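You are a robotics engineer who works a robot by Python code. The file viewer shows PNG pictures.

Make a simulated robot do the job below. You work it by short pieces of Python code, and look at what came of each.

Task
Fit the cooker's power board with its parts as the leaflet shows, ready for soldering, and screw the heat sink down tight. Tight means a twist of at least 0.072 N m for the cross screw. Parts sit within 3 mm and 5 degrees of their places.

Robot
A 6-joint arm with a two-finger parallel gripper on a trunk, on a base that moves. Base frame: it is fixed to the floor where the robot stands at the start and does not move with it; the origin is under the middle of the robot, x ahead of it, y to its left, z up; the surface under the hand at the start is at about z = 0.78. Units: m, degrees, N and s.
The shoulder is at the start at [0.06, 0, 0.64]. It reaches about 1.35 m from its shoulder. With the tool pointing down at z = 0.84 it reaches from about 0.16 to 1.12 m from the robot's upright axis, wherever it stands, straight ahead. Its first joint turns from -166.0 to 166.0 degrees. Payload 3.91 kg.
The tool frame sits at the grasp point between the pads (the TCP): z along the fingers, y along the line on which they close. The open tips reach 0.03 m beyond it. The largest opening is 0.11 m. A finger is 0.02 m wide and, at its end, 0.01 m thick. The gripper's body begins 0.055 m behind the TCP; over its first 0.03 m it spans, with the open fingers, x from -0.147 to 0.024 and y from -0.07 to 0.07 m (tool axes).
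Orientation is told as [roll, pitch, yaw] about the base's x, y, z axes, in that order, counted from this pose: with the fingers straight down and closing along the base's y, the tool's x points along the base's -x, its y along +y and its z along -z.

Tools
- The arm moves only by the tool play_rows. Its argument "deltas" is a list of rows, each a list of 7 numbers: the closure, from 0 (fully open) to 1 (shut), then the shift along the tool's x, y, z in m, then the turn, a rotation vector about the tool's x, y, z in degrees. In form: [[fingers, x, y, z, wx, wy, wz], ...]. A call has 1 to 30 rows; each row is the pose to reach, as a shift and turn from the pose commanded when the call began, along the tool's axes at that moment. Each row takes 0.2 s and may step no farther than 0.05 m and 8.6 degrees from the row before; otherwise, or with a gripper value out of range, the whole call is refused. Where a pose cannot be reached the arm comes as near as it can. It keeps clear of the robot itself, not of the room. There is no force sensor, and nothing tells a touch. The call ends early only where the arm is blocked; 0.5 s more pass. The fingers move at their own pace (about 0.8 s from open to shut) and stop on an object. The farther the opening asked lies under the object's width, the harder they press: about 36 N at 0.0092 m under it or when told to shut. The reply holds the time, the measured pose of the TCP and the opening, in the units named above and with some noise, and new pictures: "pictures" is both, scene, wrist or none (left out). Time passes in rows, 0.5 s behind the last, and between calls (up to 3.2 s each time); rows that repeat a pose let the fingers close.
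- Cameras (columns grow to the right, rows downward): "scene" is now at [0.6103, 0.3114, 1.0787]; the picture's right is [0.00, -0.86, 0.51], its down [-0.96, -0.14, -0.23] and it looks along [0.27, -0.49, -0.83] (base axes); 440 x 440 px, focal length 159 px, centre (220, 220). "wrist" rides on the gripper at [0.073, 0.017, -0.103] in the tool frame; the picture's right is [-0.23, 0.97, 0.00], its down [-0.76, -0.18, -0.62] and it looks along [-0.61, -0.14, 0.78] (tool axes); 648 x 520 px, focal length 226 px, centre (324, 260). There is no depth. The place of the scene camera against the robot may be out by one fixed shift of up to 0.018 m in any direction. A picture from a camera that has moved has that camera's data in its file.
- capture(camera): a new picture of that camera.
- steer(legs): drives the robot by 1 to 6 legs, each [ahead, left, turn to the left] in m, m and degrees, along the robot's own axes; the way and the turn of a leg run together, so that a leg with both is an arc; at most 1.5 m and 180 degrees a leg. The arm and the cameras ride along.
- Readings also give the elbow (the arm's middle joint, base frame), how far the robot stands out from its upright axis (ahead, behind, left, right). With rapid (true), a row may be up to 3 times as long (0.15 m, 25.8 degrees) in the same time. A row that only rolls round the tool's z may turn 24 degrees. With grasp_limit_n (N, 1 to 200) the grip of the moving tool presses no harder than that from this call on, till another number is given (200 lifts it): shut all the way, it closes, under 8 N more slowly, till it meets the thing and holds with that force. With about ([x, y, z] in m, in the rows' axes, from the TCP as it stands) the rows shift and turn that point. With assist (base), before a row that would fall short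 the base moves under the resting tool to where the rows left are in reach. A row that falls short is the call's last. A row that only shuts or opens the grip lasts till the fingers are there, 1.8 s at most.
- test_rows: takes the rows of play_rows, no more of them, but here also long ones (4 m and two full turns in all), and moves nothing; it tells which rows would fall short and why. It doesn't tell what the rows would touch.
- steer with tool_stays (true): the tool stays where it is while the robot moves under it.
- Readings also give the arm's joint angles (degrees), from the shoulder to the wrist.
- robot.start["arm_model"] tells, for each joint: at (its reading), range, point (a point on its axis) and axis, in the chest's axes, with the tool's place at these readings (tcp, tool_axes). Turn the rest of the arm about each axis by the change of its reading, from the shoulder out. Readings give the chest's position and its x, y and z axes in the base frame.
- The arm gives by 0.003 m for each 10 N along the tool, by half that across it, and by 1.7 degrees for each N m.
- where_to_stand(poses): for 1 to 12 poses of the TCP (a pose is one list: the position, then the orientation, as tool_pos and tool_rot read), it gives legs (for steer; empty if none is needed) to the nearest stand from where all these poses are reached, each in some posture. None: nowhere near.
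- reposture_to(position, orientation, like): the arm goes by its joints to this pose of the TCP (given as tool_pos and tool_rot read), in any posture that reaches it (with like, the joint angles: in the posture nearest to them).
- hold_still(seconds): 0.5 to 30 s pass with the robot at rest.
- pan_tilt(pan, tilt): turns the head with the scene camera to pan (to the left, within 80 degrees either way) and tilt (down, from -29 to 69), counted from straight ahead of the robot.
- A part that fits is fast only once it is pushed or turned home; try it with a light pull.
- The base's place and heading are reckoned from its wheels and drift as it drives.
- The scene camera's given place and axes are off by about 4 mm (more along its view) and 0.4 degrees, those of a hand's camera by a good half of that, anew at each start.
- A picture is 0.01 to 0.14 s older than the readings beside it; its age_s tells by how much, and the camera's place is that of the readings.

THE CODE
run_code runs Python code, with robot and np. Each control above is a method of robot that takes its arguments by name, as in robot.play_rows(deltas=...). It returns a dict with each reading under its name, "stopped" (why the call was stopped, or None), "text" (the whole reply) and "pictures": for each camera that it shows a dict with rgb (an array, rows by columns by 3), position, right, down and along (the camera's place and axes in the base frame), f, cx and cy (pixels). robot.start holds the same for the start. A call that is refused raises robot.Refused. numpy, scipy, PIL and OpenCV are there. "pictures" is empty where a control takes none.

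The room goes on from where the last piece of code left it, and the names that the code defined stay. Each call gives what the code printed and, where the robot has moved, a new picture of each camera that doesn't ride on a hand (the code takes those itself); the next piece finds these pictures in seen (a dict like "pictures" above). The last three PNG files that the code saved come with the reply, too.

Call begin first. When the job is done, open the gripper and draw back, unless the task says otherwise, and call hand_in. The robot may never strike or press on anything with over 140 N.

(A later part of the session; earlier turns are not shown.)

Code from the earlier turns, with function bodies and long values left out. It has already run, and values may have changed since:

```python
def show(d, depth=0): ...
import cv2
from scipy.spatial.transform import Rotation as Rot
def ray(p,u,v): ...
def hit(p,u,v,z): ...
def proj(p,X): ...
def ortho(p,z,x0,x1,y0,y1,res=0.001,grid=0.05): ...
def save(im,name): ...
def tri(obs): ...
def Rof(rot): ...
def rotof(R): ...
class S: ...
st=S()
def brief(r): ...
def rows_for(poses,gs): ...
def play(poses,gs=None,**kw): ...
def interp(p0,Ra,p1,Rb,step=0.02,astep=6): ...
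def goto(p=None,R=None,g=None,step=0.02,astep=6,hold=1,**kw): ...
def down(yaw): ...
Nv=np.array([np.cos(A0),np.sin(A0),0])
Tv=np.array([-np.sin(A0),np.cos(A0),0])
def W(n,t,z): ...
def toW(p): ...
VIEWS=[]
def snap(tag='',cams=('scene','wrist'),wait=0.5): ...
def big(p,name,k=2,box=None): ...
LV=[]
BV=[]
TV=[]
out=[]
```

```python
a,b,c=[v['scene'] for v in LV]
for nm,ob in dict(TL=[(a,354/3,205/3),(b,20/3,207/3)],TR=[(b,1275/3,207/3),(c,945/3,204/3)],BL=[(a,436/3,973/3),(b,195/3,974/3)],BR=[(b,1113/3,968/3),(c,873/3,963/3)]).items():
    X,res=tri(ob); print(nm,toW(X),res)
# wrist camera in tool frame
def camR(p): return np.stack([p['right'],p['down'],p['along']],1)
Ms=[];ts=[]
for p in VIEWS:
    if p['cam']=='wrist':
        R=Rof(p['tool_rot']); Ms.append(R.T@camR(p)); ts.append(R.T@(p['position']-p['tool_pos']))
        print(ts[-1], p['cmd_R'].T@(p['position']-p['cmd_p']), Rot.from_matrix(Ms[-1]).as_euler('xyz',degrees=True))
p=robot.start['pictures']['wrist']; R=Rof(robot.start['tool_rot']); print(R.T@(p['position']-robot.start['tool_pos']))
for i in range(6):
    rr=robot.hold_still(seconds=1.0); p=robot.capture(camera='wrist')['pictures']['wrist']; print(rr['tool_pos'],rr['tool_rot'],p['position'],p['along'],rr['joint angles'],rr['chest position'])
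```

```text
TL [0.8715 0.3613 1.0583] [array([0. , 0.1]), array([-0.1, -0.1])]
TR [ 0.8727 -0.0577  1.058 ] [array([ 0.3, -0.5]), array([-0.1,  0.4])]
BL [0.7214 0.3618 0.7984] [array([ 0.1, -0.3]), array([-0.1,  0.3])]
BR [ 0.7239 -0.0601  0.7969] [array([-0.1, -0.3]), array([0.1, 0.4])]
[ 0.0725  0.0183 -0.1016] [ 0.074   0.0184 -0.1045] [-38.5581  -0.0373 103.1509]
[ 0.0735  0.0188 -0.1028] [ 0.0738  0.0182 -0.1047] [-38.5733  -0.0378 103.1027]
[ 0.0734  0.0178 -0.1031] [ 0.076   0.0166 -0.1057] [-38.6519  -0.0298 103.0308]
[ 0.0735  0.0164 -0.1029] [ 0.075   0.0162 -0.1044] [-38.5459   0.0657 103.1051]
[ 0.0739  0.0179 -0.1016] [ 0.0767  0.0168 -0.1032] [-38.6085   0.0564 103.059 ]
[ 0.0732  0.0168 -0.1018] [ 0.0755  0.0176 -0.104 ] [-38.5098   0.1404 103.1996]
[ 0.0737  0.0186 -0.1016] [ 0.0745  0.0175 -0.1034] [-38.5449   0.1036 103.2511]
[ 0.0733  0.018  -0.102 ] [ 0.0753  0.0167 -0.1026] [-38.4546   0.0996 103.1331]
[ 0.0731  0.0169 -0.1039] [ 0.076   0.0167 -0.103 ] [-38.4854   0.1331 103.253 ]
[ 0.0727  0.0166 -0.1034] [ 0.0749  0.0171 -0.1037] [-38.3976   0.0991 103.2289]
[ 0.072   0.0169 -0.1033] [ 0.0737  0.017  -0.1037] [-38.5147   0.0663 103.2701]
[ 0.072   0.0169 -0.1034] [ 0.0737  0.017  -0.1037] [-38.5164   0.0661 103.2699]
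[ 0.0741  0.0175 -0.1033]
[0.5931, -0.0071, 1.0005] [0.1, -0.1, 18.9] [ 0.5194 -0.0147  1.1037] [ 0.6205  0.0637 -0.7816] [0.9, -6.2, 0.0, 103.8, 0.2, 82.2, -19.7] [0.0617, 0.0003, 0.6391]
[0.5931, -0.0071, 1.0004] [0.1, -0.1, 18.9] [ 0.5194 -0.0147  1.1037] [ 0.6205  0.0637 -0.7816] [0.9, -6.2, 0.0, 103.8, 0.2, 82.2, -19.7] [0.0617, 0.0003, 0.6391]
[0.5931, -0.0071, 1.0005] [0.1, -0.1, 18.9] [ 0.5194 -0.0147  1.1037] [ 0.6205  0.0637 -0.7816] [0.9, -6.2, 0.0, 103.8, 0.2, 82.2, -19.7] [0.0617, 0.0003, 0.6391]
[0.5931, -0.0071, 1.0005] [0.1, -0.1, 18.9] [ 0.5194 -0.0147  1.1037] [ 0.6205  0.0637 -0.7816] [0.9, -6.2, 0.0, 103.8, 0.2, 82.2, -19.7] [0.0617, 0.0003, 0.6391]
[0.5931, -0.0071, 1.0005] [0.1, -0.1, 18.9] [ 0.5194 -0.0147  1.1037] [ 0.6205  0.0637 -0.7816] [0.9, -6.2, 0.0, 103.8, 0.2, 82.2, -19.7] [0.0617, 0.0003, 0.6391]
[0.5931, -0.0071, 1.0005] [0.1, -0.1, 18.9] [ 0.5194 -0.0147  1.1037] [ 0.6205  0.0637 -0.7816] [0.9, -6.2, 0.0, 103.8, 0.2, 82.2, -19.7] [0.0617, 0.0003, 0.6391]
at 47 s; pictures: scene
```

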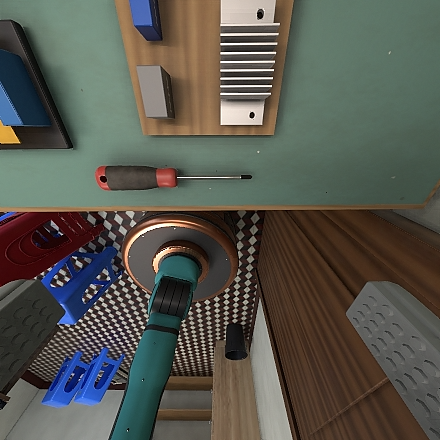

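```python
import itertools
def boxpts(x,y,z): return [list(q) for q in itertools.product(x,y,z)]
HAND=np.array(boxpts((-.01,.01),(-.07,.07),(0.03,-0.05))+boxpts((-.147,-0.06,.024),(-.07,0,.07),(-.055,-.085))+boxpts((-.165,-.04),(-.06,.06),(-.012,-.2))+boxpts((.03,.10),(-.04,.06),(-.085,-.14))+boxpts((-.06,.06),(-.08,.08),(-.15,-.3)))
def leafdist(P):
    q=toW(P); 
    # signed distance in front of the leaning plane, bottom (0.715,0.785), lean 30deg
    s=(q[:,0]-0.715)*np.sin(np.radians(30))+(q[:,2]-0.785)*np.cos(np.radians(30))
    d=-(q[:,0]-0.715)*np.cos(np.radians(30))+(q[:,2]-0.785)*np.sin(np.radians(30))
    dt=np.maximum(0,np.maximum(-0.068-q[:,1],q[:,1]-0.365)); ds=np.maximum(0,s-0.315)
    out=np.sqrt(np.maximum(d,0)**2+dt**2+ds**2)
    return np.where((dt==0)&(ds==0),d,out)
def clear(p,R):
    P=HAND@R.T+p; return leafdist(P).min(), P[:,2].min()
def pathclear(p,R):
    c=np.array([clear(*x) for x in interp(st.p,st.R,np.array(p),R,0.02,6)]); return c.min(0)
def RW(psi,lean_n=0,lean_t=0):
    # fingers down with yaw psi in the work frame; the hand (its back end) leans toward +n / +t by the given degrees
    return Rot.from_rotvec(Tv*np.radians(lean_n)-Nv*np.radians(lean_t)).as_matrix()@down(19+psi)
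def sgo(p,R,minc=0.015,**kw):
    c=pathclear(p,R)
    assert c[0]>minc, ('too near leaflet',c)
    return goto(p,R,**kw)
CAL=[]
plan=[(0.58,0.10,0.95,0,0,0),(0.58,0.10,0.90,0,0,0),(0.58,0.18,0.90,0,-15,0),(0.60,0.18,0.90,-45,0,0),(0.63,0.20,0.89,-90,0,0),(0.63,0.13,0.89,-90,0,0),(0.63,0.06,0.89,-90,0,0),(0.63,0.10,0.91,-90,0,20),(0.63,0.14,0.91,-90,0,-20),(0.62,0.12,0.91,-90,-20,0),(0.64,0.10,0.90,-135,0,0),(0.62,0.12,0.93,-90,0,0),(0.58,0.10,0.94,0,0,0),(0.60,0.10,0.90,45,0,0),(0.63,0.06,0.89,90,0,0),(0.63,0.16,0.89,90,0,0),(0.63,0.12,0.91,90,0,20),(0.63,0.12,0.91,90,-20,0),(0.64,0.15,0.90,135,0,0)]
for q in plan: print(q,clear(W(*q[:3]),RW(*q[3:])))
r=sgo(W(0.56,0.05,1.0),RW(0),step=0.03)
for q in plan[:7]:
    r=sgo(W(*q[:3]),RW(*q[3:]),astep=8); brief(r)
    assert not r['stopped']
    CAL.append(snap('cal',wait=1.0))
big(CAL[1]['scene'],'l0.png',2); big(CAL[5]['scene'],'l1.png',2); big(CAL[5]['wrist'],'l2.png',2)
```

```text
(0.58, 0.1, 0.95, 0, 0, 0) (np.float64(0.06251923788646667), np.float64(0.9199999999999999))
(0.58, 0.1, 0.9, 0, 0, 0) (np.float64(0.0375192378864667), np.float64(0.87))
(0.58, 0.18, 0.9, 0, -15, 0) (np.float64(0.06622609198935736), np.float64(0.8684340347603028))
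(0.6, 0.18, 0.9, -45, 0, 0) (np.float64(0.02530912340365664), np.float64(0.87))
(0.63, 0.2, 0.89, -90, 0, 0) (np.float64(0.05049038105676637), np.float64(0.86))
(0.63, 0.13, 0.89, -90, 0, 0) (np.float64(0.05049038105676637), np.float64(0.86))
(0.63, 0.06, 0.89, -90, 0, 0) (np.float64(0.05049038105676647), np.float64(0.86))
(0.63, 0.1, 0.91, -90, 0, 20) (np.float64(0.05968489102834952), np.float64(0.8783890199431661))
(0.63, 0.14, 0.91, -90, 0, -20) (np.float64(0.05968489102834952), np.float64(0.8648429878006956))
(0.62, 0.12, 0.91, -90, -20, 0) (np.float64(0.0767959473878945), np.float64(0.857867811343626))
(0.64, 0.1, 0.9, -135, 0, 0) (np.float64(0.058462110428169255), np.float64(0.87))
(0.62, 0.12, 0.93, -90, 0, 0) (np.float64(0.07915063509461087), np.float64(0.9))
(0.58, 0.1, 0.94, 0, 0, 0) (np.float64(0.057519237886466665), np.float64(0.9099999999999999))
(0.6, 0.1, 0.9, 45, 0, 0) (np.float64(0.02530912340365654), np.float64(0.87))
(0.63, 0.06, 0.89, 90, 0, 0) (np.float64(0.05049038105676647), np.float64(0.86))
(0.63, 0.16, 0.89, 90, 0, 0) (np.float64(0.05049038105676637), np.float64(0.86))
(0.63, 0.12, 0.91, 90, 0, 20) (np.float64(0.059684891028349424), np.float64(0.8648429878006956))
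(0.63, 0.12, 0.91, 90, -20, 0) (np.float64(0.0681356933500501), np.float64(0.857867811343626))
(0.64, 0.15, 0.9, 135, 0, 0) (np.float64(0.058462110428169164), np.float64(0.87))
t 51.0 pos [0.5152, 0.283, 0.951] rot [0.0, 0.0, 18.8] w 0.1095 q [-31.9, -5.6, 0.0, 108.4, 0.0, 77.0, 13.1] stop None
t 53.1 pos [0.5133, 0.2826, 0.9026] rot [0.2, -0.1, 18.8] w 0.1095 q [-31.9, -4.7, 0.0, 112.8, 0.1, 71.7, 13.1] stop None
t 55.6 pos [0.4873, 0.3588, 0.9016] rot [0.2, -14.9, 18.7] w 0.1095 q [-42.1, -6.9, 0.0, 115.8, -6.8, 57.5, 26.3] stop None
t 58.2 pos [0.5069, 0.3645, 0.9006] rot [0.2, -0.1, -26.1] w 0.1095 q [-39.3, -0.7, 0.0, 108.7, 0.0, 71.7, 65.5] stop None
t 61.0 pos [0.5286, 0.3933, 0.8915] rot [0.2, -0.1, -71.2] w 0.1095 q [-40.2, 2.7, 0.0, 105.9, -0.2, 71.0, 111.4] stop None
t 63.3 pos [0.5517, 0.3285, 0.8912] rot [0.3, 0.0, -71.1] w 0.1095 q [-33.8, 0.9, 0.0, 108.0, 0.0, 70.8, 104.8] stop None
t 65.6 pos [0.5728, 0.2623, 0.8907] rot [0.2, 0.2, -71.0] w 0.1095 q [-27.0, -0.6, 0.0, 109.6, 0.1, 70.7, 98.0] stop None
at 67 s; pictures: scene, l0.png, l1.png, l2.png
```

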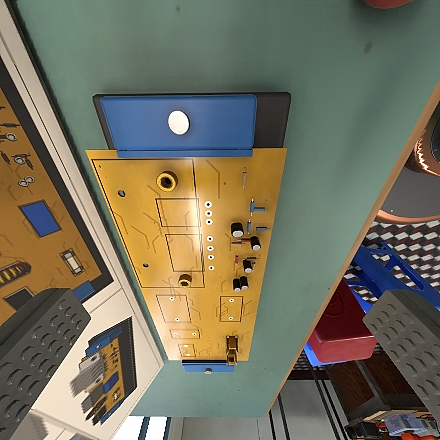

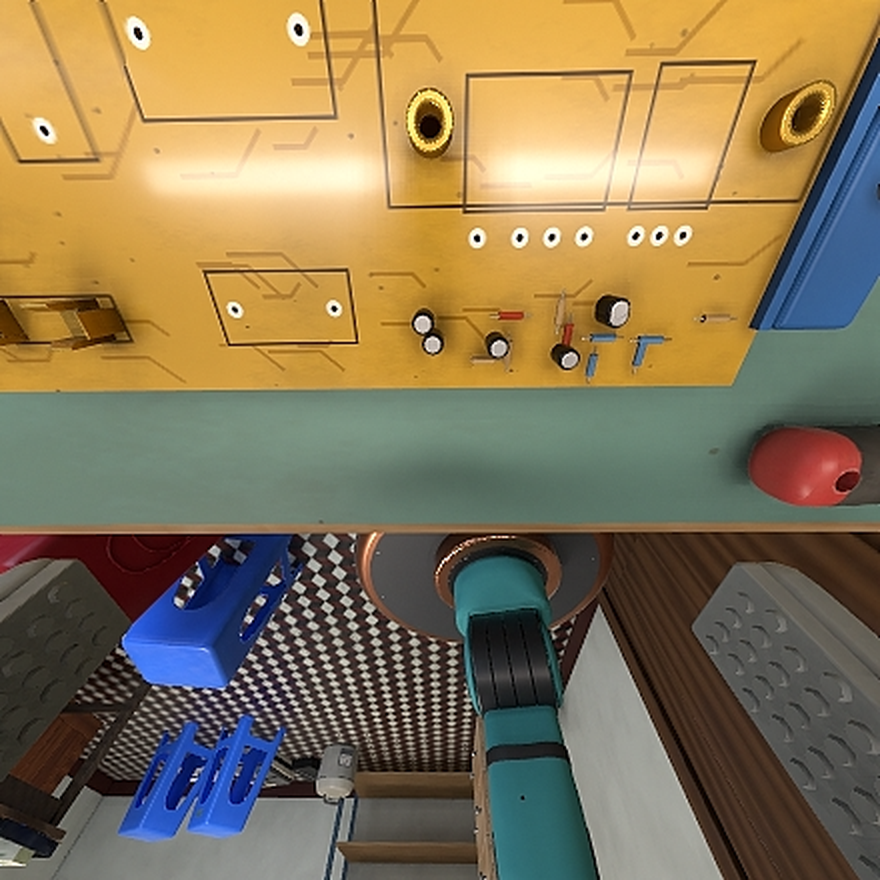

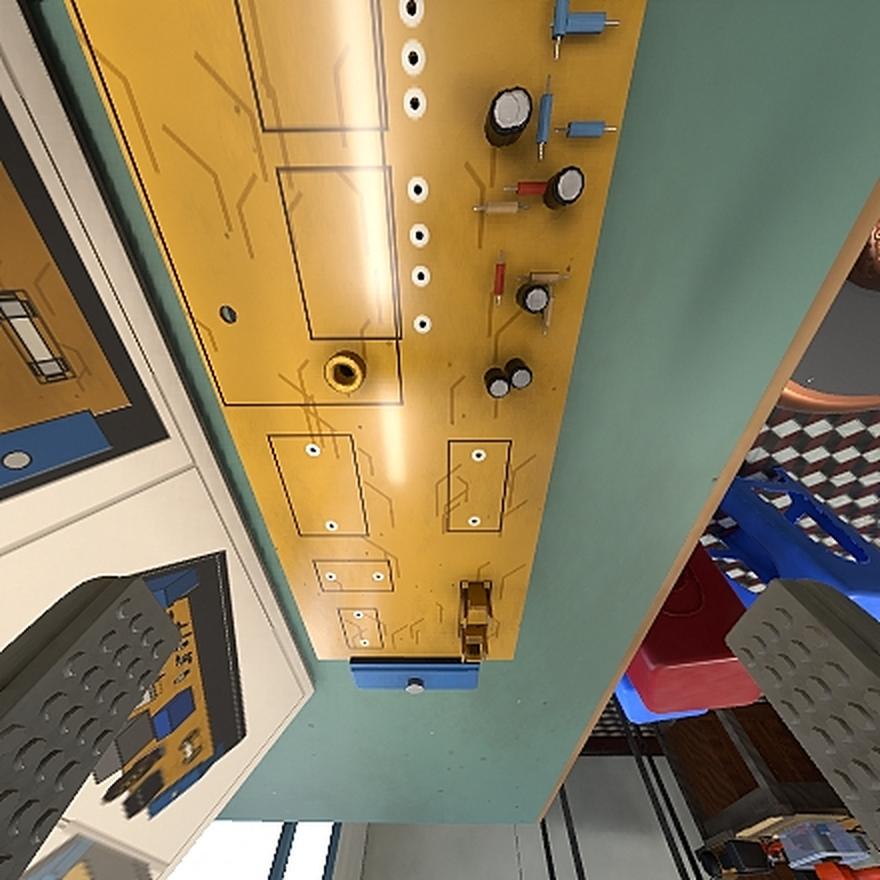

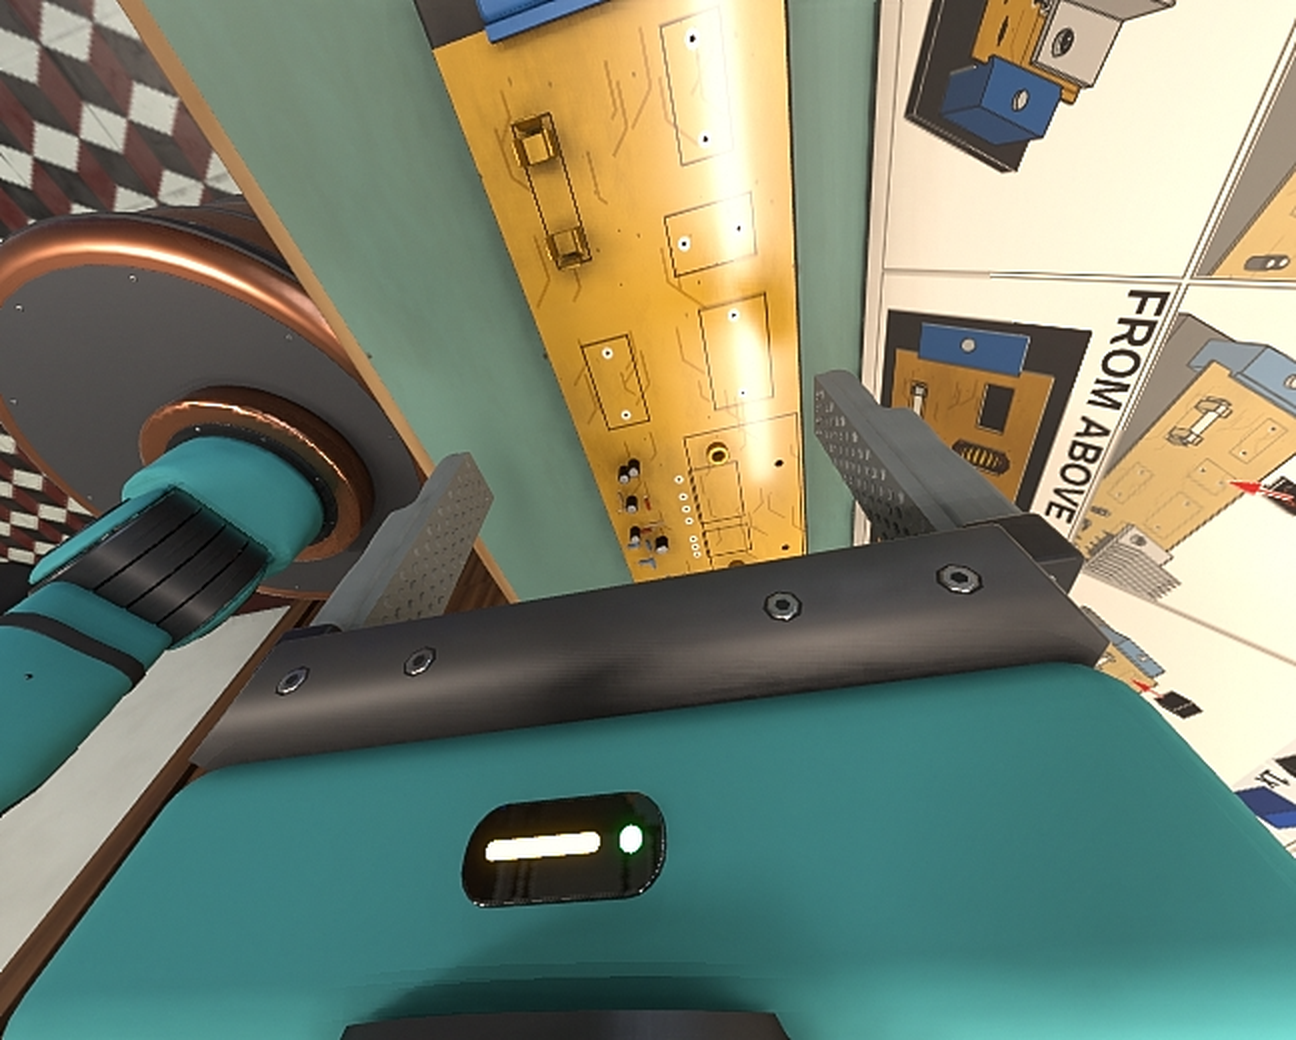

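```python
for q in plan[7:]:
    r=sgo(W(*q[:3]),RW(*q[3:]),astep=8); brief(r)
    assert not r['stopped']
    CAL.append(snap('cal',wait=1.0))
big(CAL[9]['scene'],'l0.png',2); big(CAL[15]['scene'],'l1.png',2); big(CAL[15]['wrist'],'l2.png',1.5)
```

```text
t 67.7 pos [0.5612, 0.2991, 0.9123] rot [0.0, -20.0, -71.1] w 0.1095 q [-37.4, 1.7, 0.0, 106.3, -19.3, 79.0, 113.4] stop None
t 70.2 pos [0.5484, 0.3365, 0.9111] rot [-0.1, 19.8, -70.9] w 0.1095 q [-28.0, -0.4, 0.0, 108.6, 20.9, 69.8, 92.0] stop None
t 72.8 pos [0.5453, 0.3149, 0.9103] rot [19.9, 0.1, -71.1] w 0.1095 q [-34.8, -6.9, 0.0, 115.3, -6.8, 52.5, 109.2] stop None
t 75.8 pos [0.5696, 0.3017, 0.9006] rot [0.0, 0.1, -116.0] w 0.1095 q [-30.7, 0.8, 0.0, 107.0, -0.1, 71.9, 146.8] stop None
t 78.4 pos [0.5461, 0.3146, 0.9319] rot [-0.2, 0.1, -71.0] w 0.1095 q [-33.0, -1.1, 0.0, 105.9, 0.1, 75.2, 103.8] stop None
t 82.3 pos [0.514, 0.2834, 0.9406] rot [0.0, -0.1, 18.9] w 0.1095 q [-32.0, -5.5, 0.0, 109.4, -0.1, 75.9, 13.1] stop None
t 85.0 pos [0.5325, 0.2898, 0.9024] rot [0.0, 0.1, 64.0] w 0.1095 q [-31.5, -2.8, 0.0, 110.9, -0.1, 71.7, -32.4] stop None
t 87.7 pos [0.5748, 0.2603, 0.8919] rot [-0.1, -0.1, 109.0] w 0.1095 q [-26.9, -0.5, 0.0, 109.6, -0.1, 70.6, -82.0] stop None
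t 90.2 pos [0.5416, 0.3547, 0.8916] rot [-0.2, 0.2, 108.9] w 0.1095 q [-36.5, 1.5, 0.0, 107.3, -0.3, 70.9, -72.2] stop None
t 92.3 pos [0.5546, 0.3183, 0.9119] rot [-0.2, 19.9, 108.9] w 0.1095 q [-39.2, 2.3, 0.0, 105.5, -18.9, 79.7, -65.0] stop None
t 94.6 pos [0.5549, 0.3169, 0.9119] rot [-20.0, -0.1, 109.0] w 0.1095 q [-34.6, -6.0, 0.0, 114.3, -6.6, 52.4, -71.3] stop None
t 97.5 pos [0.5536, 0.3482, 0.9015] rot [0.0, -0.1, 153.9] w 0.1095 q [-35.3, 2.0, 0.0, 105.7, 0.1, 72.1, -118.7] stop None
at 99 s; pictures: scene, l0.png, l1.png, l2.png
```

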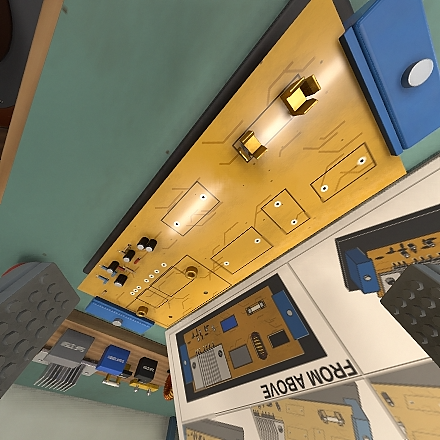

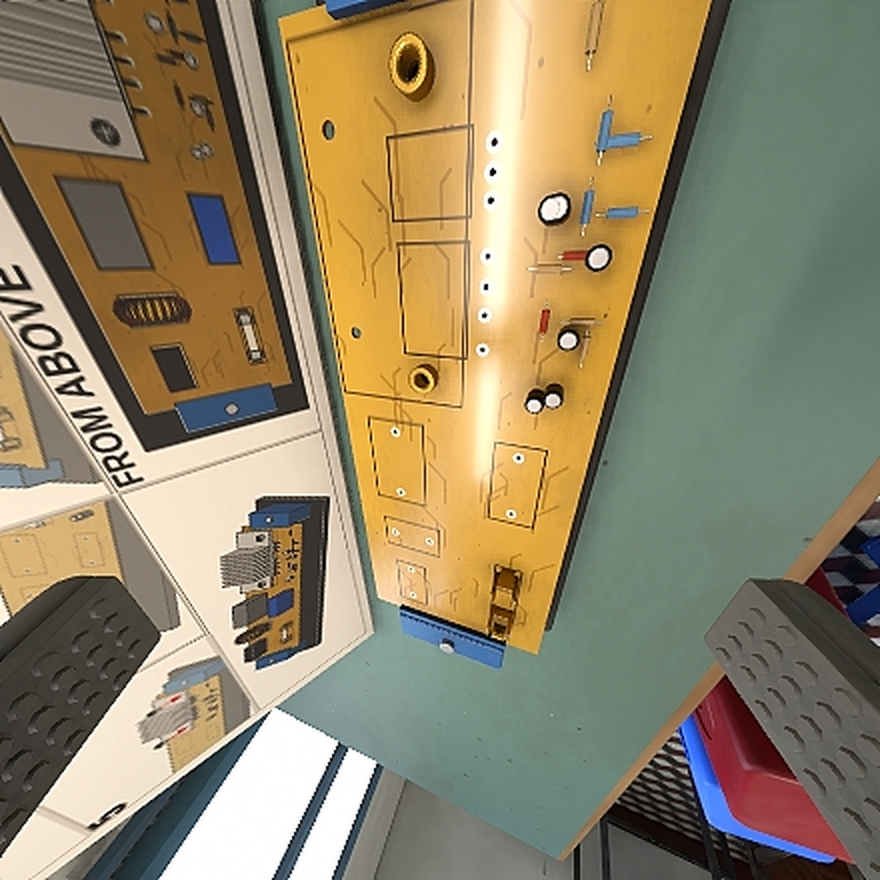

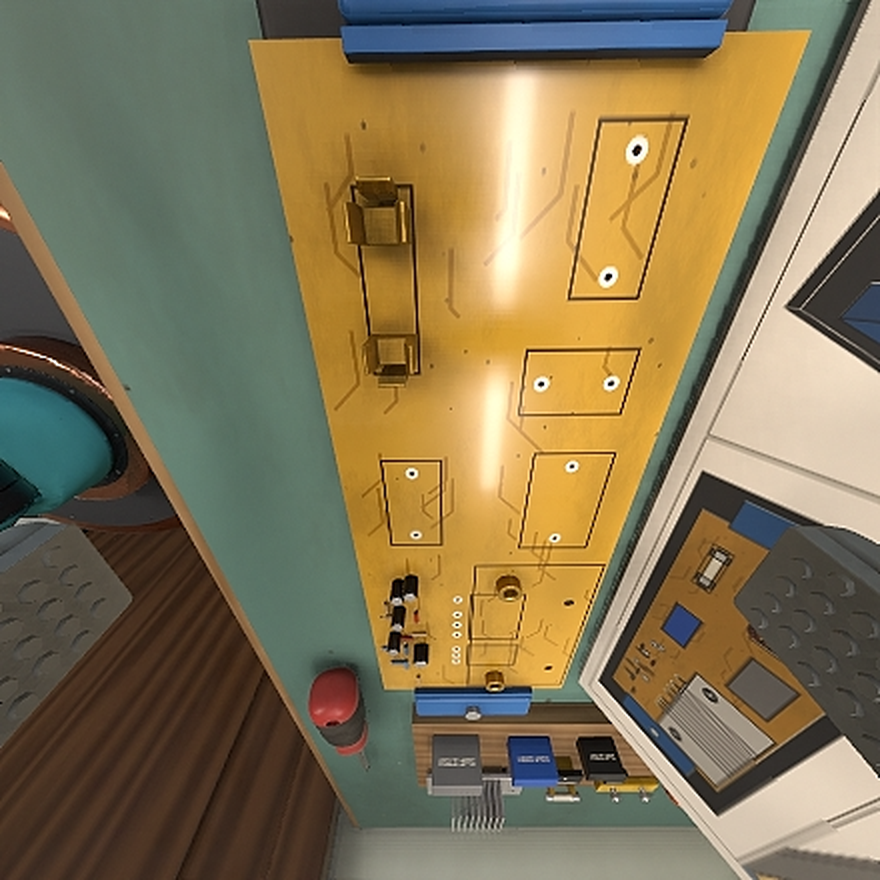

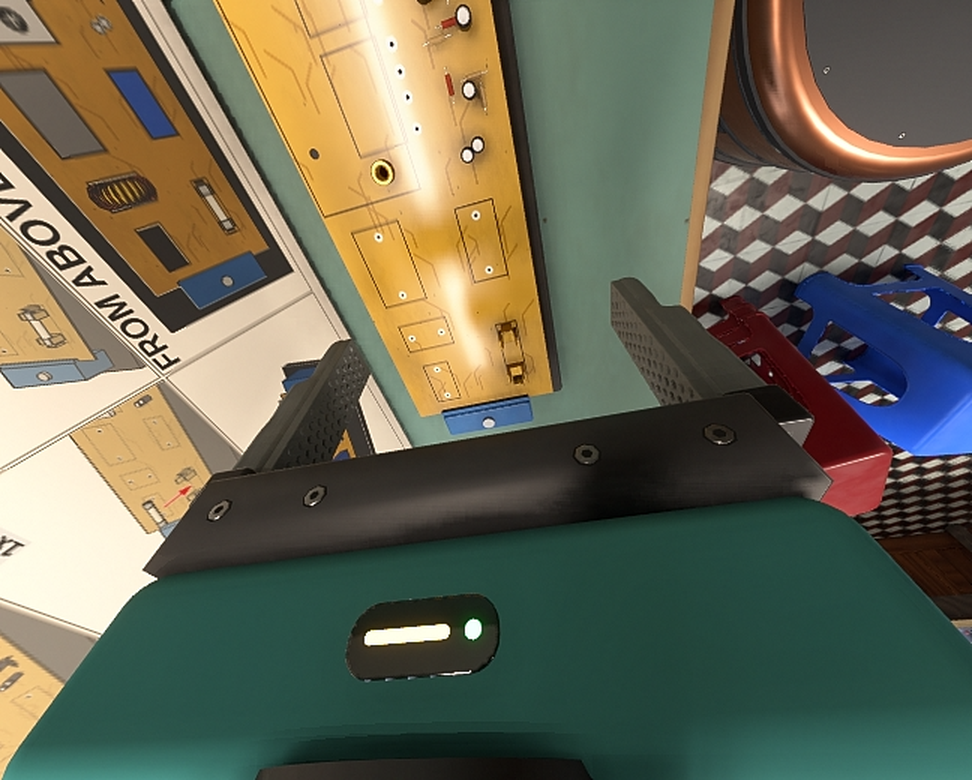

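```python
from scipy.optimize import least_squares
HN=['kL','kR','cB','cF','gL','gR','bL','bR','r1','r2','r3','r4','i1','i2','i3']
man=[]
def addman(p,k,d):
    for n_,(u,v) in d.items(): man.append((p['id'],n_,u/k,v/k))
addman(BV[2]['scene'],3,dict(kL=(590,442),kR=(675,441),cB=(775,411),cF=(775,485),gL=(880,431),gR=(1003,429),bL=(890,626),bR=(997,625),r1=(1146,562),r2=(1187,562),r3=(1218,561),r4=(1249,561)))
addman(BV[0]['scene'],3,dict(kR=(24,441),cB=(123,412),cF=(123,485),gL=(227,430),gR=(349,429),bL=(237,625),bR=(342,624),r1=(490,561),r2=(530,561),r3=(561,560),r4=(591,560),i1=(640,560),i2=(663,559),i3=(685,559)))
addman(CAL[1]['scene'],2,dict(gL=(138,33),gR=(298,29),cF=(44,130),bL=(235,309),bR=(334,308),r1=(477,238),r2=(520,238),r3=(552,237),r4=(584,237),i1=(635,236),i2=(659,236),i3=(683,235)))
addman(CAL[5]['scene'],2,dict(i3=(411,8),i2=(413,58),i1=(414,103),r4=(417,189),r3=(419,235),r2=(421,276),r1=(422,324),gR=(313,450),gL=(331,526),bR=(478,455),bL=(474,521),cB=(331,577),cF=(378,577),kR=(358,615),kL=(365,643)))
addman(CAL[5]['wrist'],2,dict(kL=(692,38),kR=(705,139),cB=(739,228),cF=(684,244),gL=(733,315),gR=(743,393),bL=(607,353),bR=(626,415),r1=(679,480),r2=(683,497),r3=(686,509),r4=(689,521)))
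addman(CAL[15]['scene'],2,dict(kL=(637,150),kR=(608,277),cF=(541,384),cB=(611,383),gL=(572,467),gR=(555,538),bL=(412,474),bR=(416,535)))
addman(CAL[15]['wrist'],1.5,dict(r4=(392,44),r3=(400,71),r2=(408,97),r1=(417,129),gR=(379,237),gL=(403,295),bR=(477,215),bL=(489,269)))
addman(CAL[9]['scene'],2,dict(i3=(494,142),i2=(492,172),i1=(491,200),r4=(488,256),r3=(486,287),r2=(484,316),r1=(482,350),gR=(395,432),gL=(401,492),bR=(518,458),bL=(511,514)))
CP=np.zeros(19) # s(3), scene dt(3), scene dr(3), wrist dt(3), wrist dr(3), fs, fw, k1s, k1w
def cal(p,cp=None,d6=None):
    cp=CP if cp is None else cp
    R=camR(p); u,_,vt=np.linalg.svd(R); R=u@vt
    if p['cam']=='scene':
        o=p['position']+cp[0:3]+R@cp[3:6]; R=R@Rot.from_rotvec(cp[6:9]).as_matrix(); f=p['f']*(1+cp[15]); k=cp[17]
    else:
        o=p['position']+R@cp[9:12]; R=R@Rot.from_rotvec(cp[12:15]).as_matrix(); f=p['f']*(1+cp[16]); k=cp[18]
    if d6 is None: d6=p.get('d6')
    if d6 is not None:
        dR=Rot.from_rotvec(d6[3:]).as_matrix(); c=p['cmd_p']; o=c+dR@(o-c)+d6[:3]; R=dR@R
    q=dict(p); q.update(position=o,right=R[:,0],down=R[:,1],along=R[:,2],f=f,k1=k); return q
def projk(q,X):
    X=np.asarray(X,float)-q['position']; a=X@q['along']; x=X@q['right']/a; y=X@q['down']/a; s=1+q.get('k1',0)*(x*x+y*y)
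    return np.stack([q['cx']+q['f']*x*s,q['cy']+q['f']*y*s],-1)
H0={}
for n_ in HN:
    i,_,u,v=[m for m in man if m[1]==n_][0]; H0[n_]=hit(VIEWS[i],u,v,0.83)
def fit(obs,free,pose_sig=None,H=None):
    ids=sorted(set(o[0] for o in obs)); grp=sorted(set(i//2 for i in ids))
    byv={i:[o for o in obs if o[0]==i] for i in ids}
    idx={i:np.array([HN.index(o[1]) for o in byv[i]]) for i in ids}; uv={i:np.array([o[2:] for o in byv[i]]) for i in ids}
    nf=len(free)
    def unpack(x):
        cp=np.zeros(19); cp[free]=x[:nf]; P=x[nf:nf+45].reshape(15,3); D={g:(x[nf+45+6*j:nf+51+6*j] if pose_sig else np.zeros(6)) for j,g in enumerate(grp)}
        return cp,P,D
    def res(x):
        cp,P,D=unpack(x); out=[]
        for i in ids: out.append((projk(cal(VIEWS[i],cp,D[i//2]),P[idx[i]])-uv[i]).ravel()/0.2)
        out.append(cp[3:6]/0.01); out.append(cp[9:12]/0.01)
        if pose_sig:
            for g in grp: out.append(D[g][:3]/pose_sig[0]); out.append(D[g][3:]/np.radians(pose_sig[1]))
        return np.concatenate(out)
    x0=np.concatenate([CP[free],np.array([(H or H0)[n_] for n_ in HN]).ravel(),np.zeros(6*len(grp) if pose_sig else 0)])
    s=least_squares(res,x0,loss='soft_l1',f_scale=2,x_scale=0.001)
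    cp,P,D=unpack(s.x); e=s.fun[:2*len(obs)]*0.2
    print('rms px',np.sqrt((e**2).mean()),'med',np.median(abs(e)))
    return cp,dict(zip(HN,P)),D,e
cp,H,D,e=fit(man,list(range(15)))
print(cp[:6]*1000,np.degrees(cp[6:9]),cp[9:12]*1000,np.degrees(cp[12:15]))
for n_ in HN: print(n_,toW(H[n_]))
CP=cp
```

```text
rms px 0.14015624541092755 med 0.08345837939837963
[  3.6814  -5.2782 -12.3164  -0.6712  -1.809    3.0256] [ 0.1444 -0.1391 -0.2628] [4.6288 2.2554 1.7859] [-0.0319 -0.5573 -0.3775]
kL [0.6654 0.2223 0.8205]
kR [0.6656 0.2013 0.8204]
cB [0.6729 0.1769 0.8203]
cF [0.6549 0.1767 0.8204]
gL [0.6682 0.1509 0.8203]
gR [0.6686 0.1208 0.8203]
bL [0.6203 0.1482 0.8203]
bR [0.6205 0.1223 0.8203]
r1 [0.636  0.086  0.8204]
r2 [0.6359 0.076  0.8205]
r3 [0.6361 0.0684 0.8204]
r4 [0.6362 0.0609 0.8204]
i1 [0.6363 0.0488 0.82  ]
i2 [0.6364 0.0434 0.8202]
i3 [0.6365 0.038  0.8202]
at 99 s; pictures: none, as the robot has not moved
```

```python
def patch(q,C,ax1,ax2,half,res):
    g=np.arange(-half,half+res/2,res); A,B=np.meshgrid(g,g)
    P=C+A[...,None]*ax1+B[...,None]*ax2
    uv=projk(q,P).astype(np.float32)
    return cv2.remap(q['rgb'],uv[...,0]-0.5,uv[...,1]-0.5,cv2.INTER_CUBIC),A,B,uv
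def findhole(q,C):
    if (C-q['position'])@q['along']<0.02: return None
    im,A,B,uv=patch(q,C,Nv,Tv,0.0025,0.0001)
    Hh,Ww=q['rgb'].shape[:2]
    if uv.min()<3 or uv[...,0].max()>Ww-3 or uv[...,1].max()>Hh-3: return None
    J=np.stack([projk(q,C+Nv*0.001)-projk(q,C),projk(q,C+Tv*0.001)-projk(q,C)]); sv=np.linalg.svd(J)[1]
    if sv[1]<0.9: return None
    g=im.astype(float).mean(2); c=np.zeros(2)
    for it in range(4):
        rr=np.hypot(A-c[0],B-c[1]); ring=np.median(g[(rr>0.0011)&(rr<0.0015)]); m=rr<0.0011
        w=np.clip(ring-g-15,0,None)*m
        if w.sum()<1 or ring<170: return None
        c=np.array([(w*A).sum(),(w*B).sum()])/w.sum()
    if ring-g[rr<0.0004].min()<70 or np.hypot(*c)>0.0008: return None
    return projk(q,C+Nv*c[0]+Tv*c[1])
obs=[]
for p in VIEWS:
    if p['tag'] not in('cal','board','leaf'): continue
    q=cal(p); k=0
    for n_ in HN:
        uv=findhole(q,H[n_])
        if uv is not None: obs.append((p['id'],n_,uv[0],uv[1])); k+=1
print(len(obs))
for free,ps in ((list(range(15)),None),(list(range(19)),None),(list(range(15)),(0.0003,0.05))):
    cp,H2,D,e=fit(obs,free,ps,H)
    print(cp[:6]*1000,np.degrees(cp[6:9]),cp[9:12]*1000,np.degrees(cp[12:15]),cp[15:])
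    print(toW(H2['kL']),toW(H2['i3']))
    if ps: print(np.std([d[:3] for d in D.values()],0)*1000, np.degrees(np.std([d[3:] for d in D.values()],0)))
    if len(free)==15 and not ps: CP1,H1=cp,H2
```

```text
292
rms px 0.1607198155825073 med 0.06270286509283096
[  3.5661  -5.4498 -12.6523  -0.7194  -1.9862   3.0861] [ 0.1059 -0.1478 -0.2357] [1.4389 2.3993 2.2229] [0.1037 0.2559 0.3724] [0. 0. 0. 0.]
[0.6654 0.2222 0.8197] [0.6362 0.0379 0.82  ]
rms px 0.15513274641470917 med 0.06172742702652556
[  3.5364  -5.4435 -12.4594  -0.7212  -1.9893   3.0788] [ 0.1045 -0.1467 -0.2353] [1.5851 1.666  3.4827] [-0.1208  0.2245  0.3231] [ 0.0001 -0.005   0.     -0.0079]
[0.6654 0.2223 0.8199] [0.6362 0.0379 0.8202]
rms px 0.12318317281503743 med 0.050828838576990165
[  3.5626  -5.4368 -12.6262  -0.7653  -2.0932   3.1172] [ 0.06   -0.1225 -0.2342] [2.1109 2.3989 2.1409] [0.0953 0.0937 0.2278] [0. 0. 0. 0.]
[0.6653 0.2222 0.8197] [0.6362 0.0378 0.8199]
[0.0565 0.0619 0.111 ] [0.0149 0.0041 0.0302]
at 99 s; pictures: none, as the robot has not moved
```

```python
CP=CP1; H=H1
for rep in range(2):
    obs=[]
    for p in VIEWS:
        if p['tag'] not in('cal','board','leaf'): continue
        q=cal(p)
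        for n_ in HN:
            uv=findhole(q,H[n_])
            if uv is not None and np.linalg.norm(uv-projk(q,H[n_]))<0.6: obs.append((p['id'],n_,uv[0],uv[1]))
    cp,H,D,e=fit(obs,list(range(15)),None,H); CP=cp
    print(len(obs),cp[:6]*1000,np.degrees(cp[6:9]),cp[9:12]*1000,np.degrees(cp[12:15]),cp[15:])
E=e.reshape(-1,2); so=sorted(obs,key=lambda o:o[0])
for i in sorted(set(o[0] for o in obs)):
    m=np.array([o[0]==i for o in so]); print(i,VIEWS[i]['cam'],m.sum(),E[m].mean(0).round(2),np.abs(E[m]).max().round(2),end=' | ')
print()
for n_ in HN: print(n_,toW(H[n_]))
```

```text
rms px 0.12743938181321524 med 0.05869931046690624
300 [  3.5443  -5.4942 -12.944   -0.7243  -1.9832   3.0818] [ 0.1047 -0.1446 -0.2392] [1.1497 2.3168 2.3451] [0.1244 0.3703 0.4264] [0. 0. 0. 0.]
rms px 0.11286919069468059 med 0.05834135999791101
302 [  3.5085  -5.5382 -13.0482  -0.7257  -1.9818   3.0786] [ 0.1055 -0.1439 -0.2406] [1.6402 1.8813 2.2409] [0.0056 0.281  0.321 ] [0. 0. 0. 0.]
0 scene 6 [-0.01  0.05] 0.26 | 2 scene 6 [ 0.07 -0.09] 0.25 | 4 scene 3 [-0.03  0.05] 0.15 | 6 scene 14 [-0.02  0.04] 0.12 | 8 scene 15 [-0.    0.05] 0.22 | 10 scene 13 [-0.05  0.  ] 0.16 | 24 scene 15 [-0.05  0.05] 0.21 | 26 scene 12 [ 0.02 -0.02] 0.11 | 28 scene 12 [ 0.06 -0.09] 0.21 | 30 scene 8 [0.   0.07] 0.14 | 32 scene 8 [ 0.07 -0.07] 0.13 | 34 scene 10 [-0.12  0.  ] 0.21 | 35 wrist 2 [-0.63  0.14] 0.67 | 36 scene 7 [-0.06 -0.08] 0.15 | 38 scene 14 [-0.01 -0.01] 0.17 | 39 wrist 7 [ 0.07 -0.  ] 0.24 | 40 scene 6 [0.05 0.11] 0.21 | 42 scene 10 [0.05 0.08] 0.19 | 43 wrist 9 [ 0.04 -0.03] 0.48 | 44 scene 10 [ 0.04 -0.02] 0.12 | 45 wrist 15 [-0.05 -0.01] 0.36 | 46 scene 9 [-0.02 -0.14] 0.25 | 47 wrist 8 [ 0.06 -0.02] 0.19 | 48 scene 14 [ 0.01 -0.03] 0.19 | 50 scene 10 [-0.03  0.  ] 0.12 | 52 scene 9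 [-0.03  0.07] 0.21 | 54 scene 8 [ 0.07 -0.  ] 0.16 | 55 wrist 9 [-0.09 -0.24] 0.59 | 56 scene 5 [ 0.05 -0.01] 0.13 | 58 scene 9 [-0.04  0.07] 0.18 | 59 wrist 10 [0.12 0.19] 0.41 | 60 scene 9 [ 0.06 -0.06] 0.17 | 
kL [0.6653 0.2221 0.8194]
kR [0.6655 0.2011 0.8194]
cB [0.6727 0.1767 0.8195]
cF [0.6547 0.1765 0.8195]
gL [0.668  0.1506 0.8195]
gR [0.6683 0.1206 0.8195]
bL [0.62   0.1481 0.8195]
bR [0.6203 0.1221 0.8195]
r1 [0.6357 0.0858 0.8195]
r2 [0.6357 0.0758 0.8196]
r3 [0.6358 0.0683 0.8196]
r4 [0.6359 0.0608 0.8196]
i1 [0.636  0.0487 0.8196]
i2 [0.6361 0.0433 0.8195]
i3 [0.6361 0.0378 0.8196]
at 99 s; pictures: none, as the robot has not moved
```

```python
def findhole2(q,C,rad=0.002):
    if (C-q['position'])@q['along']<0.02: return None
    im,A,B,uv=patch(q,C,Nv,Tv,rad+0.002,0.0001)
    Hh,Ww=q['rgb'].shape[:2]
    if uv.min()<2 or uv[...,0].max()>Ww-2 or uv[...,1].max()>Hh-2: return None
    g=im.astype(np.float32).mean(2)
    yy,xx=np.mgrid[-17:18,-17:18]*0.0001; rr=np.hypot(xx,yy)
    K=((rr>0.0009)&(rr<0.0016))/((rr>0.0009)&(rr<0.0016)).sum()-(rr<0.0006)/(rr<0.0006).sum()
    s=cv2.filter2D(g,-1,K.astype(np.float32)); s[np.hypot(A,B)>rad]=-1
    j=np.unravel_index(s.argmax(),s.shape)
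    if s[j]<50: return None
    return findhole(q,C+Nv*A[j]+Tv*B[j])
for rep in range(3):
    obs=[]
    for p in VIEWS:
        if p['tag'] not in('cal','board','leaf'): continue
        q=cal(p)
        for n_ in HN:
            uv=findhole2(q,H[n_])
            if uv is not None and np.linalg.norm(uv-projk(q,H[n_]))<(4,1.5,0.6)[rep]: obs.append((p['id'],n_,uv[0],uv[1]))
    cp,H,D,e=fit(obs,list(range(15)),None,H); CP=cp
    print(len(obs),cp[:6]*1000,np.degrees(cp[6:9]),cp[9:12]*1000,np.degrees(cp[12:15]),cp[15:])
E=e.reshape(-1,2); so=sorted(obs,key=lambda o:o[0])
for i in sorted(set(o[0] for o in obs)):
    m=np.array([o[0]==i for o in so])
    if VIEWS[i]['cam']=='wrist': print(i,m.sum(),E[m].mean(0).round(2),np.abs(E[m]).max().round(2),end=' | ')
print()
for n_ in HN: print(n_,toW(H[n_]))
cp,H2,D,e=fit(obs,list(range(19)),None,H);print(cp[:6]*1000,np.degrees(cp[6:9]),cp[9:12]*1000,np.degrees(cp[12:15]),cp[15:])
```

```text
rms px 0.3659774658383714 med 0.08683596157599993
375 [  3.6353  -5.34   -13.7414  -0.7265  -1.9577   3.0695] [ 0.1188 -0.1452 -0.2317] [0.1658 2.2439 3.1557] [0.3584 0.6359 0.5657] [0. 0. 0. 0.]
rms px 0.2793757242202059 med 0.08784468472985907
364 [  3.6371  -5.4135 -13.7688  -0.738   -1.9595   3.0697] [ 0.1199 -0.1397 -0.2297] [0.3904 2.1952 3.2816] [0.3377 0.5555 0.5822] [0. 0. 0. 0.]
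rms px 0.14711250806418183 med 0.0685856383705783
318 [  3.6859  -5.3385 -13.8846  -0.7322  -1.9641   3.0756] [ 0.1097 -0.1406 -0.2403] [0.3733 2.5216 3.43  ] [0.4532 0.5771 0.5474] [0. 0. 0. 0.]
27 1 [-0.49  0.06] 0.49 | 35 4 [-0.33  0.19] 0.44 | 37 2 [ 0.24 -0.46] 0.59 | 39 6 [ 0.32 -0.3 ] 0.55 | 41 10 [-0.1  -0.16] 0.38 | 43 7 [-0.12  0.21] 0.48 | 45 14 [0.03 0.  ] 0.34 | 47 8 [0.07 0.37] 0.59 | 51 7 [ 0.05 -0.26] 0.31 | 55 9 [-0.15  0.28] 0.51 | 57 8 [ 0.08 -0.28] 0.38 | 59 4 [0.21 0.45] 0.59 | 61 1 [-0.13 -0.46] 0.46 | 
kL [0.6655 0.2223 0.8186]
kR [0.6657 0.2012 0.8186]
cB [0.6729 0.1768 0.8186]
cF [0.6549 0.1766 0.8186]
gL [0.6682 0.1507 0.8187]
gR [0.6685 0.1207 0.8187]
bL [0.6202 0.1482 0.8186]
bR [0.6205 0.1222 0.8187]
r1 [0.6359 0.0859 0.8187]
r2 [0.6359 0.0759 0.8188]
r3 [0.636  0.0684 0.8188]
r4 [0.6361 0.0609 0.8188]
i1 [0.6363 0.0489 0.8188]
i2 [0.6363 0.0434 0.8188]
i3 [0.6364 0.038  0.8189]
rms px 0.14493768196511517 med 0.06751989979710515
[  3.6895  -5.3442 -13.9157  -0.7333  -1.9668   3.0822] [ 0.1084 -0.1397 -0.2408] [0.3691 3.0503 1.7138] [0.6083 0.5723 0.5533] [ 0.0001  0.0094 -0.0001  0.0053]
at 99 s; pictures: none, as the robot has not moved
```

```python
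for v in CAL:
    s,w=v['scene'],v['wrist']; Rs=camR(s)
    print((Rs.T@(w['position']-s['position'])*1000).round(2), Rot.from_matrix(Rs.T@camR(w)).as_euler('xyz',degrees=True).round(2), s['pt'], (Rof(s['tool_rot']).T@(s['position']-s['tool_pos'])*1000).round(1), (s['cmd_R'].T@(s['position']-s['cmd_p'])*1000).round(1))
```

```text
[-16.82 147.67  -5.38] [ -67.89    6.55 -168.68] [0.0, 30.1] [-51.6  -0.  -23. ] [-50.3  -0.6 -24.4]
[-17.83 149.13  -6.27] [ -67.97    6.51 -168.63] [0.0, 30.1] [-52.7  -0.2 -21.8] [-50.1  -0.4 -24.7]
[-17.15 148.11  -7.44] [ -67.91    6.56 -168.57] [0.0, 30.1] [-52.2  -0.2 -22.3] [-50.2  -0.2 -24.5]
[-17.44 148.56  -4.79] [ -67.9     6.5  -168.55] [0.0, 30.1] [-51.9   0.3 -24. ] [-50.5  -1.2 -24.3]
[-16.89 147.48  -7.46] [ -67.87    6.55 -168.66] [0.0, 30.1] [-51.6  -0.3 -23.4] [-51.9  -2.6 -24.8]
[-17.3  148.52  -6.03] [ -67.97    6.58 -168.6 ] [0.0, 30.1] [-52.    0.4 -23. ] [-51.3  -1.2 -24.1]
[-16.63 148.42  -6.64] [ -68.01    6.57 -168.59] [0.0, 30.1] [-52.9   0.  -24.2] [-51.2  -3.  -24.7]
[-16.47 148.47  -6.7 ] [ -67.84    6.61 -168.53] [0.0, 30.1] [-51.9   0.  -21.9] [-52.2  -2.1 -24. ]
[-16.65 147.94  -6.58] [ -67.95    6.59 -168.63] [0.0, 30.1] [-51.5   0.5 -22.5] [-51.7  -1.2 -23.9]
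[-16.41 149.09  -6.84] [ -67.99    6.56 -168.61] [0.0, 30.1] [-53.1   0.4 -23.4] [-52.4  -1.  -24.6]
[-16.53 147.95  -6.14] [ -67.97    6.61 -168.64] [0.0, 30.1] [-51.    0.4 -24.1] [-53.3  -1.7 -24.3]
[-16.6  148.27  -5.83] [ -67.95    6.57 -168.51] [0.0, 30.1] [-51.8  -0.8 -22.9] [-52.3  -2.  -24.6]
[-18.02 148.56  -6.43] [ -67.89    6.6  -168.62] [0.0, 30.1] [-51.7  -1.  -23.3] [-49.9  -0.6 -24. ]
[-17.22 147.35  -6.04] [ -67.93    6.53 -168.54] [0.0, 30.1] [-52.1  -0.7 -22. ] [-50.9   1.1 -24.5]
[-18.17 148.25  -5.96] [ -67.85    6.64 -168.65] [0.0, 30.1] [-52.5  -0.2 -22.3] [-51.7   1.6 -24.1]
[-17.86 147.83  -5.85] [ -67.93    6.5  -168.61] [0.0, 30.1] [-52.3  -0.3 -23. ] [-51.3   2.3 -24.3]
[-17.49 147.97  -7.51] [ -67.92    6.51 -168.58] [0.0, 30.1] [-51.8   0.  -23. ] [-51.8   1.7 -24.8]
[-18.   148.74  -6.58] [ -67.91    6.53 -168.55] [0.0, 30.1] [-52.8  -0.6 -22.5] [-51.7   0.6 -25.1]
[-17.39 147.19  -6.62] [ -68.04    6.54 -168.51] [0.0, 30.1] [-51.6  -1.4 -22.3] [-53.2   1.3 -24.1]
at 99 s; pictures: none, as the robot has not moved
```

```python
def orth(R):
    u,_,vt=np.linalg.svd(R); return u@vt
S30=[p for p in VIEWS if p['cam']=='scene' and abs(p['pt'][1]-30)<0.3 and abs(p['pt'][0])<0.2]
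Rrel=Rot.from_matrix([Rof(p['tool_rot']).T@orth(camR(p)) for p in S30]).mean().as_matrix()
def toolR(p): return orth(camR(p))@Rrel.T
trel=np.mean([toolR(p).T@(p['position']-p['tool_pos']) for p in S30],0)
def toolpose(p):
    R=toolR(p); return p['position']-R@trel, R
print(len(S30),trel,Rot.from_matrix(Rrel).as_euler('xyz',degrees=True))
Wv=[(VIEWS[p['id']+1],toolpose(p)) for p in S30]
Rw=Rot.from_matrix([R.T@orth(camR(w)) for w,(t,R) in Wv]).mean().as_matrix(); tw=np.mean([R.T@(w['position']-t) for w,(t,R) in Wv],0)
print(tw)
def fixwrist(s,w):
    t,R=toolpose(s); s['tp'],s['tR']=t,R; w['tp'],w['tR']=t,R
    w.setdefault('given',(w['position'],camR(w)))
    w['position']=t+R@tw; M=R@Rw; w['right'],w['down'],w['along']=M[:,0],M[:,1],M[:,2]
for p in S30: fixwrist(p,VIEWS[p['id']+1])
for rep in range(3):
    obs=[]
    for p in VIEWS:
        if p['tag'] not in('cal','board','leaf'): continue
        if p['cam']=='wrist' and 'tp' not in p: continue
        q=cal(p)
        for n_ in HN:
            uv=findhole2(q,H[n_])
            if uv is not None and np.linalg.norm(uv-projk(q,H[n_]))<(4,1.0,0.5)[rep]: obs.append((p['id'],n_,uv[0],uv[1]))
    cp,H,D,e=fit(obs,list(range(15)),None,H); CP=cp
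    print(len(obs),cp[:6]*1000,np.degrees(cp[6:9]),cp[9:12]*1000,np.degrees(cp[12:15]),cp[15:])
E=e.reshape(-1,2); so=sorted(obs,key=lambda o:o[0])
for i in sorted(set(o[0] for o in obs)):
    m=np.array([o[0]==i for o in so])
    if VIEWS[i]['cam']=='wrist': print(i,m.sum(),E[m].mean(0).round(2),np.abs(E[m]).max().round(2),end=' | ')
print()
for n_ in HN: print(n_,toW(H[n_]))
cp,H2,D,e=fit(obs,list(range(19)),None,H);print(cp[:6]*1000,np.degrees(cp[6:9]),cp[9:12]*1000,np.degrees(cp[12:15]),cp[15:])
```

```text
20 [-0.0521 -0.0002 -0.0229] [-30.046    0.033  -89.9998]
[ 0.073   0.017  -0.1026]
rms px 0.07988105545908523 med 0.05231347574277834
376 [  4.1031  -5.3142 -12.6675  -0.7222  -1.9769   3.0721] [ 0.1015 -0.1457 -0.2477] [2.2842 1.9676 2.1773] [0.08   0.1355 0.1445] [0. 0. 0. 0.]
rms px 0.07986637182079045 med 0.05277450121835159
376 [  4.1032  -5.314  -12.667   -0.7222  -1.9777   3.0724] [ 0.1011 -0.1456 -0.2477] [2.2862 1.9671 2.1773] [0.0799 0.135  0.1441] [0. 0. 0. 0.]
rms px 0.07987578863799132 med 0.05264432564837307
376 [  4.1032  -5.3139 -12.6671  -0.7221  -1.9776   3.0723] [ 0.1011 -0.1457 -0.2477] [2.2862 1.9667 2.1772] [0.0797 0.135  0.1441] [0. 0. 0. 0.]
27 2 [ 0.   -0.05] 0.06 | 31 3 [ 0.06 -0.07] 0.17 | 33 5 [ 0.07 -0.05] 0.17 | 35 9 [ 0.06 -0.06] 0.2 | 37 11 [0.03 0.05] 0.14 | 39 7 [0.03 0.09] 0.2 | 41 10 [ 0.02 -0.05] 0.14 | 43 9 [-0.04 -0.03] 0.31 | 45 15 [-0.03  0.03] 0.15 | 47 8 [-0.03  0.06] 0.34 | 51 8 [ 0.04 -0.07] 0.11 | 53 7 [-0.03  0.01] 0.09 | 55 10 [-0.06 -0.03] 0.16 | 57 11 [-0.01  0.01] 0.13 | 59 10 [ 0.06 -0.04] 0.18 | 61 14 [-0.03  0.05] 0.13 | 
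kL [0.6658 0.2221 0.8199]
kR [0.6661 0.2011 0.8199]
cB [0.6733 0.1767 0.8199]
cF [0.6553 0.1765 0.8199]
gL [0.6686 0.1506 0.8199]
gR [0.6689 0.1206 0.8199]
bL [0.6206 0.1481 0.8199]
bR [0.6209 0.1221 0.8199]
r1 [0.6363 0.0858 0.8199]
r2 [0.6364 0.0758 0.82  ]
r3 [0.6365 0.0683 0.8199]
r4 [0.6365 0.0608 0.82  ]
i1 [0.6367 0.0488 0.82  ]
i2 [0.6367 0.0433 0.82  ]
i3 [0.6368 0.0379 0.82  ]
rms px 0.07954656929514696 med 0.051298943977940326
[  4.1045  -5.314  -12.6679  -0.7239  -1.9771   3.0835] [ 0.1019 -0.1447 -0.2476] [2.2899 2.0494 2.0285] [0.1007 0.1336 0.144 ] [-0.      0.0005 -0.0001  0.0008]
at 99 s; pictures: none, as the robot has not moved
```

```python
def look(tag='',wait=0.6):
    v=snap(tag,wait=wait)
    if abs(v['scene']['pt'][1]-30)<0.4 and abs(v['scene']['pt'][0])<0.3: fixwrist(v['scene'],v['wrist'])
    return cal(v['scene']),cal(v['wrist'])
def truepose(wait=0.5):
    if wait: st.last=robot.hold_still(seconds=wait)
    return toolpose(robot.capture(camera='scene')['pictures']['scene'])
def T(obs,k=3):
    X,res=tri([(p,u/k,v/k) for p,u,v in obs]); return toW(X), float(np.abs(res).max())
t0,t1,t2,t3=[cal(v['scene']) for v in TV]
M=dict(trayFL=[(t2,299,170),(t3,301,486)],trayFR=[(t2,904,171),(t3,904,486)],trayNR=[(t2,904,1108),(t0,942,486)],
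 hsFL=[(t2,657,722),(t3,657,1059)],hsFR=[(t2,852,722),(t3,849,1059)],hsHoleF=[(t2,799,759),(t3,798,1098)],fin1L=[(t2,655,863),(t3,655,1291),(t0,709,23)],fin1R=[(t2,896,863),(t3,893,1291),(t0,950,22)],fin9R=[(t2,896,1089),(t0,950,247)],
 recFL=[(t2,543,527),(t3,543,880)],recNR=[(t2,629,658),(t3,629,1009)],recdot=[(t2,563,592),(t3,563,945)],
 igFL=[(t2,539,360),(t3,539,712)],igNR=[(t2,630,429),(t3,630,781)],
 scrF=[(t2,833,196),(t3,832,554)],scrN=[(t2,833,320),(t3,832,677)],blkFL=[(t2,783,173),(t3,782,505)],blkNR=[(t2,859,404),(t3,858,734)],
 kFL=[(t2,329,427),(t3,331,809)],kNR=[(t2,390,554),(t3,391,937)],bFL=[(t2,313,674),(t3,315,1069)],bNR=[(t2,386,837),(t3,387,1232)],gFL=[(t2,281,974),(t0,338,158)],gNR=[(t2,388,1165),(t0,445,350)],
 fuseF=[(t2,831,480),(t3,830,828)],fuseN=[(t2,831,618),(t3,830,970)],chbaseNR=[(t2,472,336),(t3,473,650)],drvtip=[(t0,855,688),(t2,819,1272)])
for k_,o in M.items(): print(k_,*T(o))
big(t1,'l0.png',3)
```

```text
trayFL [ 0.8465 -0.1137  0.7947] 0.2
trayFR [ 0.8466 -0.2683  0.7939] 0.3
trayNR [ 0.6072 -0.2682  0.7935] 0.2
hsFL [ 0.7067 -0.2053  0.8025] 0.1
hsFR [ 0.7068 -0.2513  0.8024] 0.3
hsHoleF [ 0.6981 -0.2388  0.803 ] 0.0
fin1L [ 0.6831 -0.2052  0.8262] 0.5
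fin1R [ 0.6832 -0.2504  0.8261] 0.4
fin9R [ 0.6407 -0.2506  0.8257] 0.2
recFL [ 0.7517 -0.1794  0.8076] 0.0
recNR [ 0.7219 -0.1989  0.807 ] 0.1
recdot [ 0.7369 -0.1839  0.8077] 0.1
igFL [ 0.79   -0.1783  0.8072] 0.0
igNR [ 0.7742 -0.1991  0.8071] 0.1
scrF [ 0.8259 -0.2448  0.8085] 0.1
scrN [ 0.7981 -0.2449  0.8083] 0.1
blkFL [ 0.8397 -0.2357  0.8001] 0.0
blkNR [ 0.7839 -0.2544  0.7995] 0.1
kFL [ 0.7704 -0.1365  0.816 ] 0.2
kNR [ 0.7436 -0.1495  0.8163] 0.1
bFL [ 0.7186 -0.1358  0.8196] 0.2
bNR [ 0.6856 -0.1507  0.8196] 0.1
gFL [ 0.6605 -0.1327  0.8237] 0.1
gNR [ 0.6232 -0.1534  0.8232] 0.3
fuseF [ 0.763  -0.2454  0.8057] 0.1
fuseN [ 0.7311 -0.2449  0.807 ] 0.1
chbaseNR [ 0.8045 -0.1577  0.794 ] 0.2
drvtip [ 0.5547 -0.2492  0.7853] 0.2
at 99 s; pictures: l0.png
```

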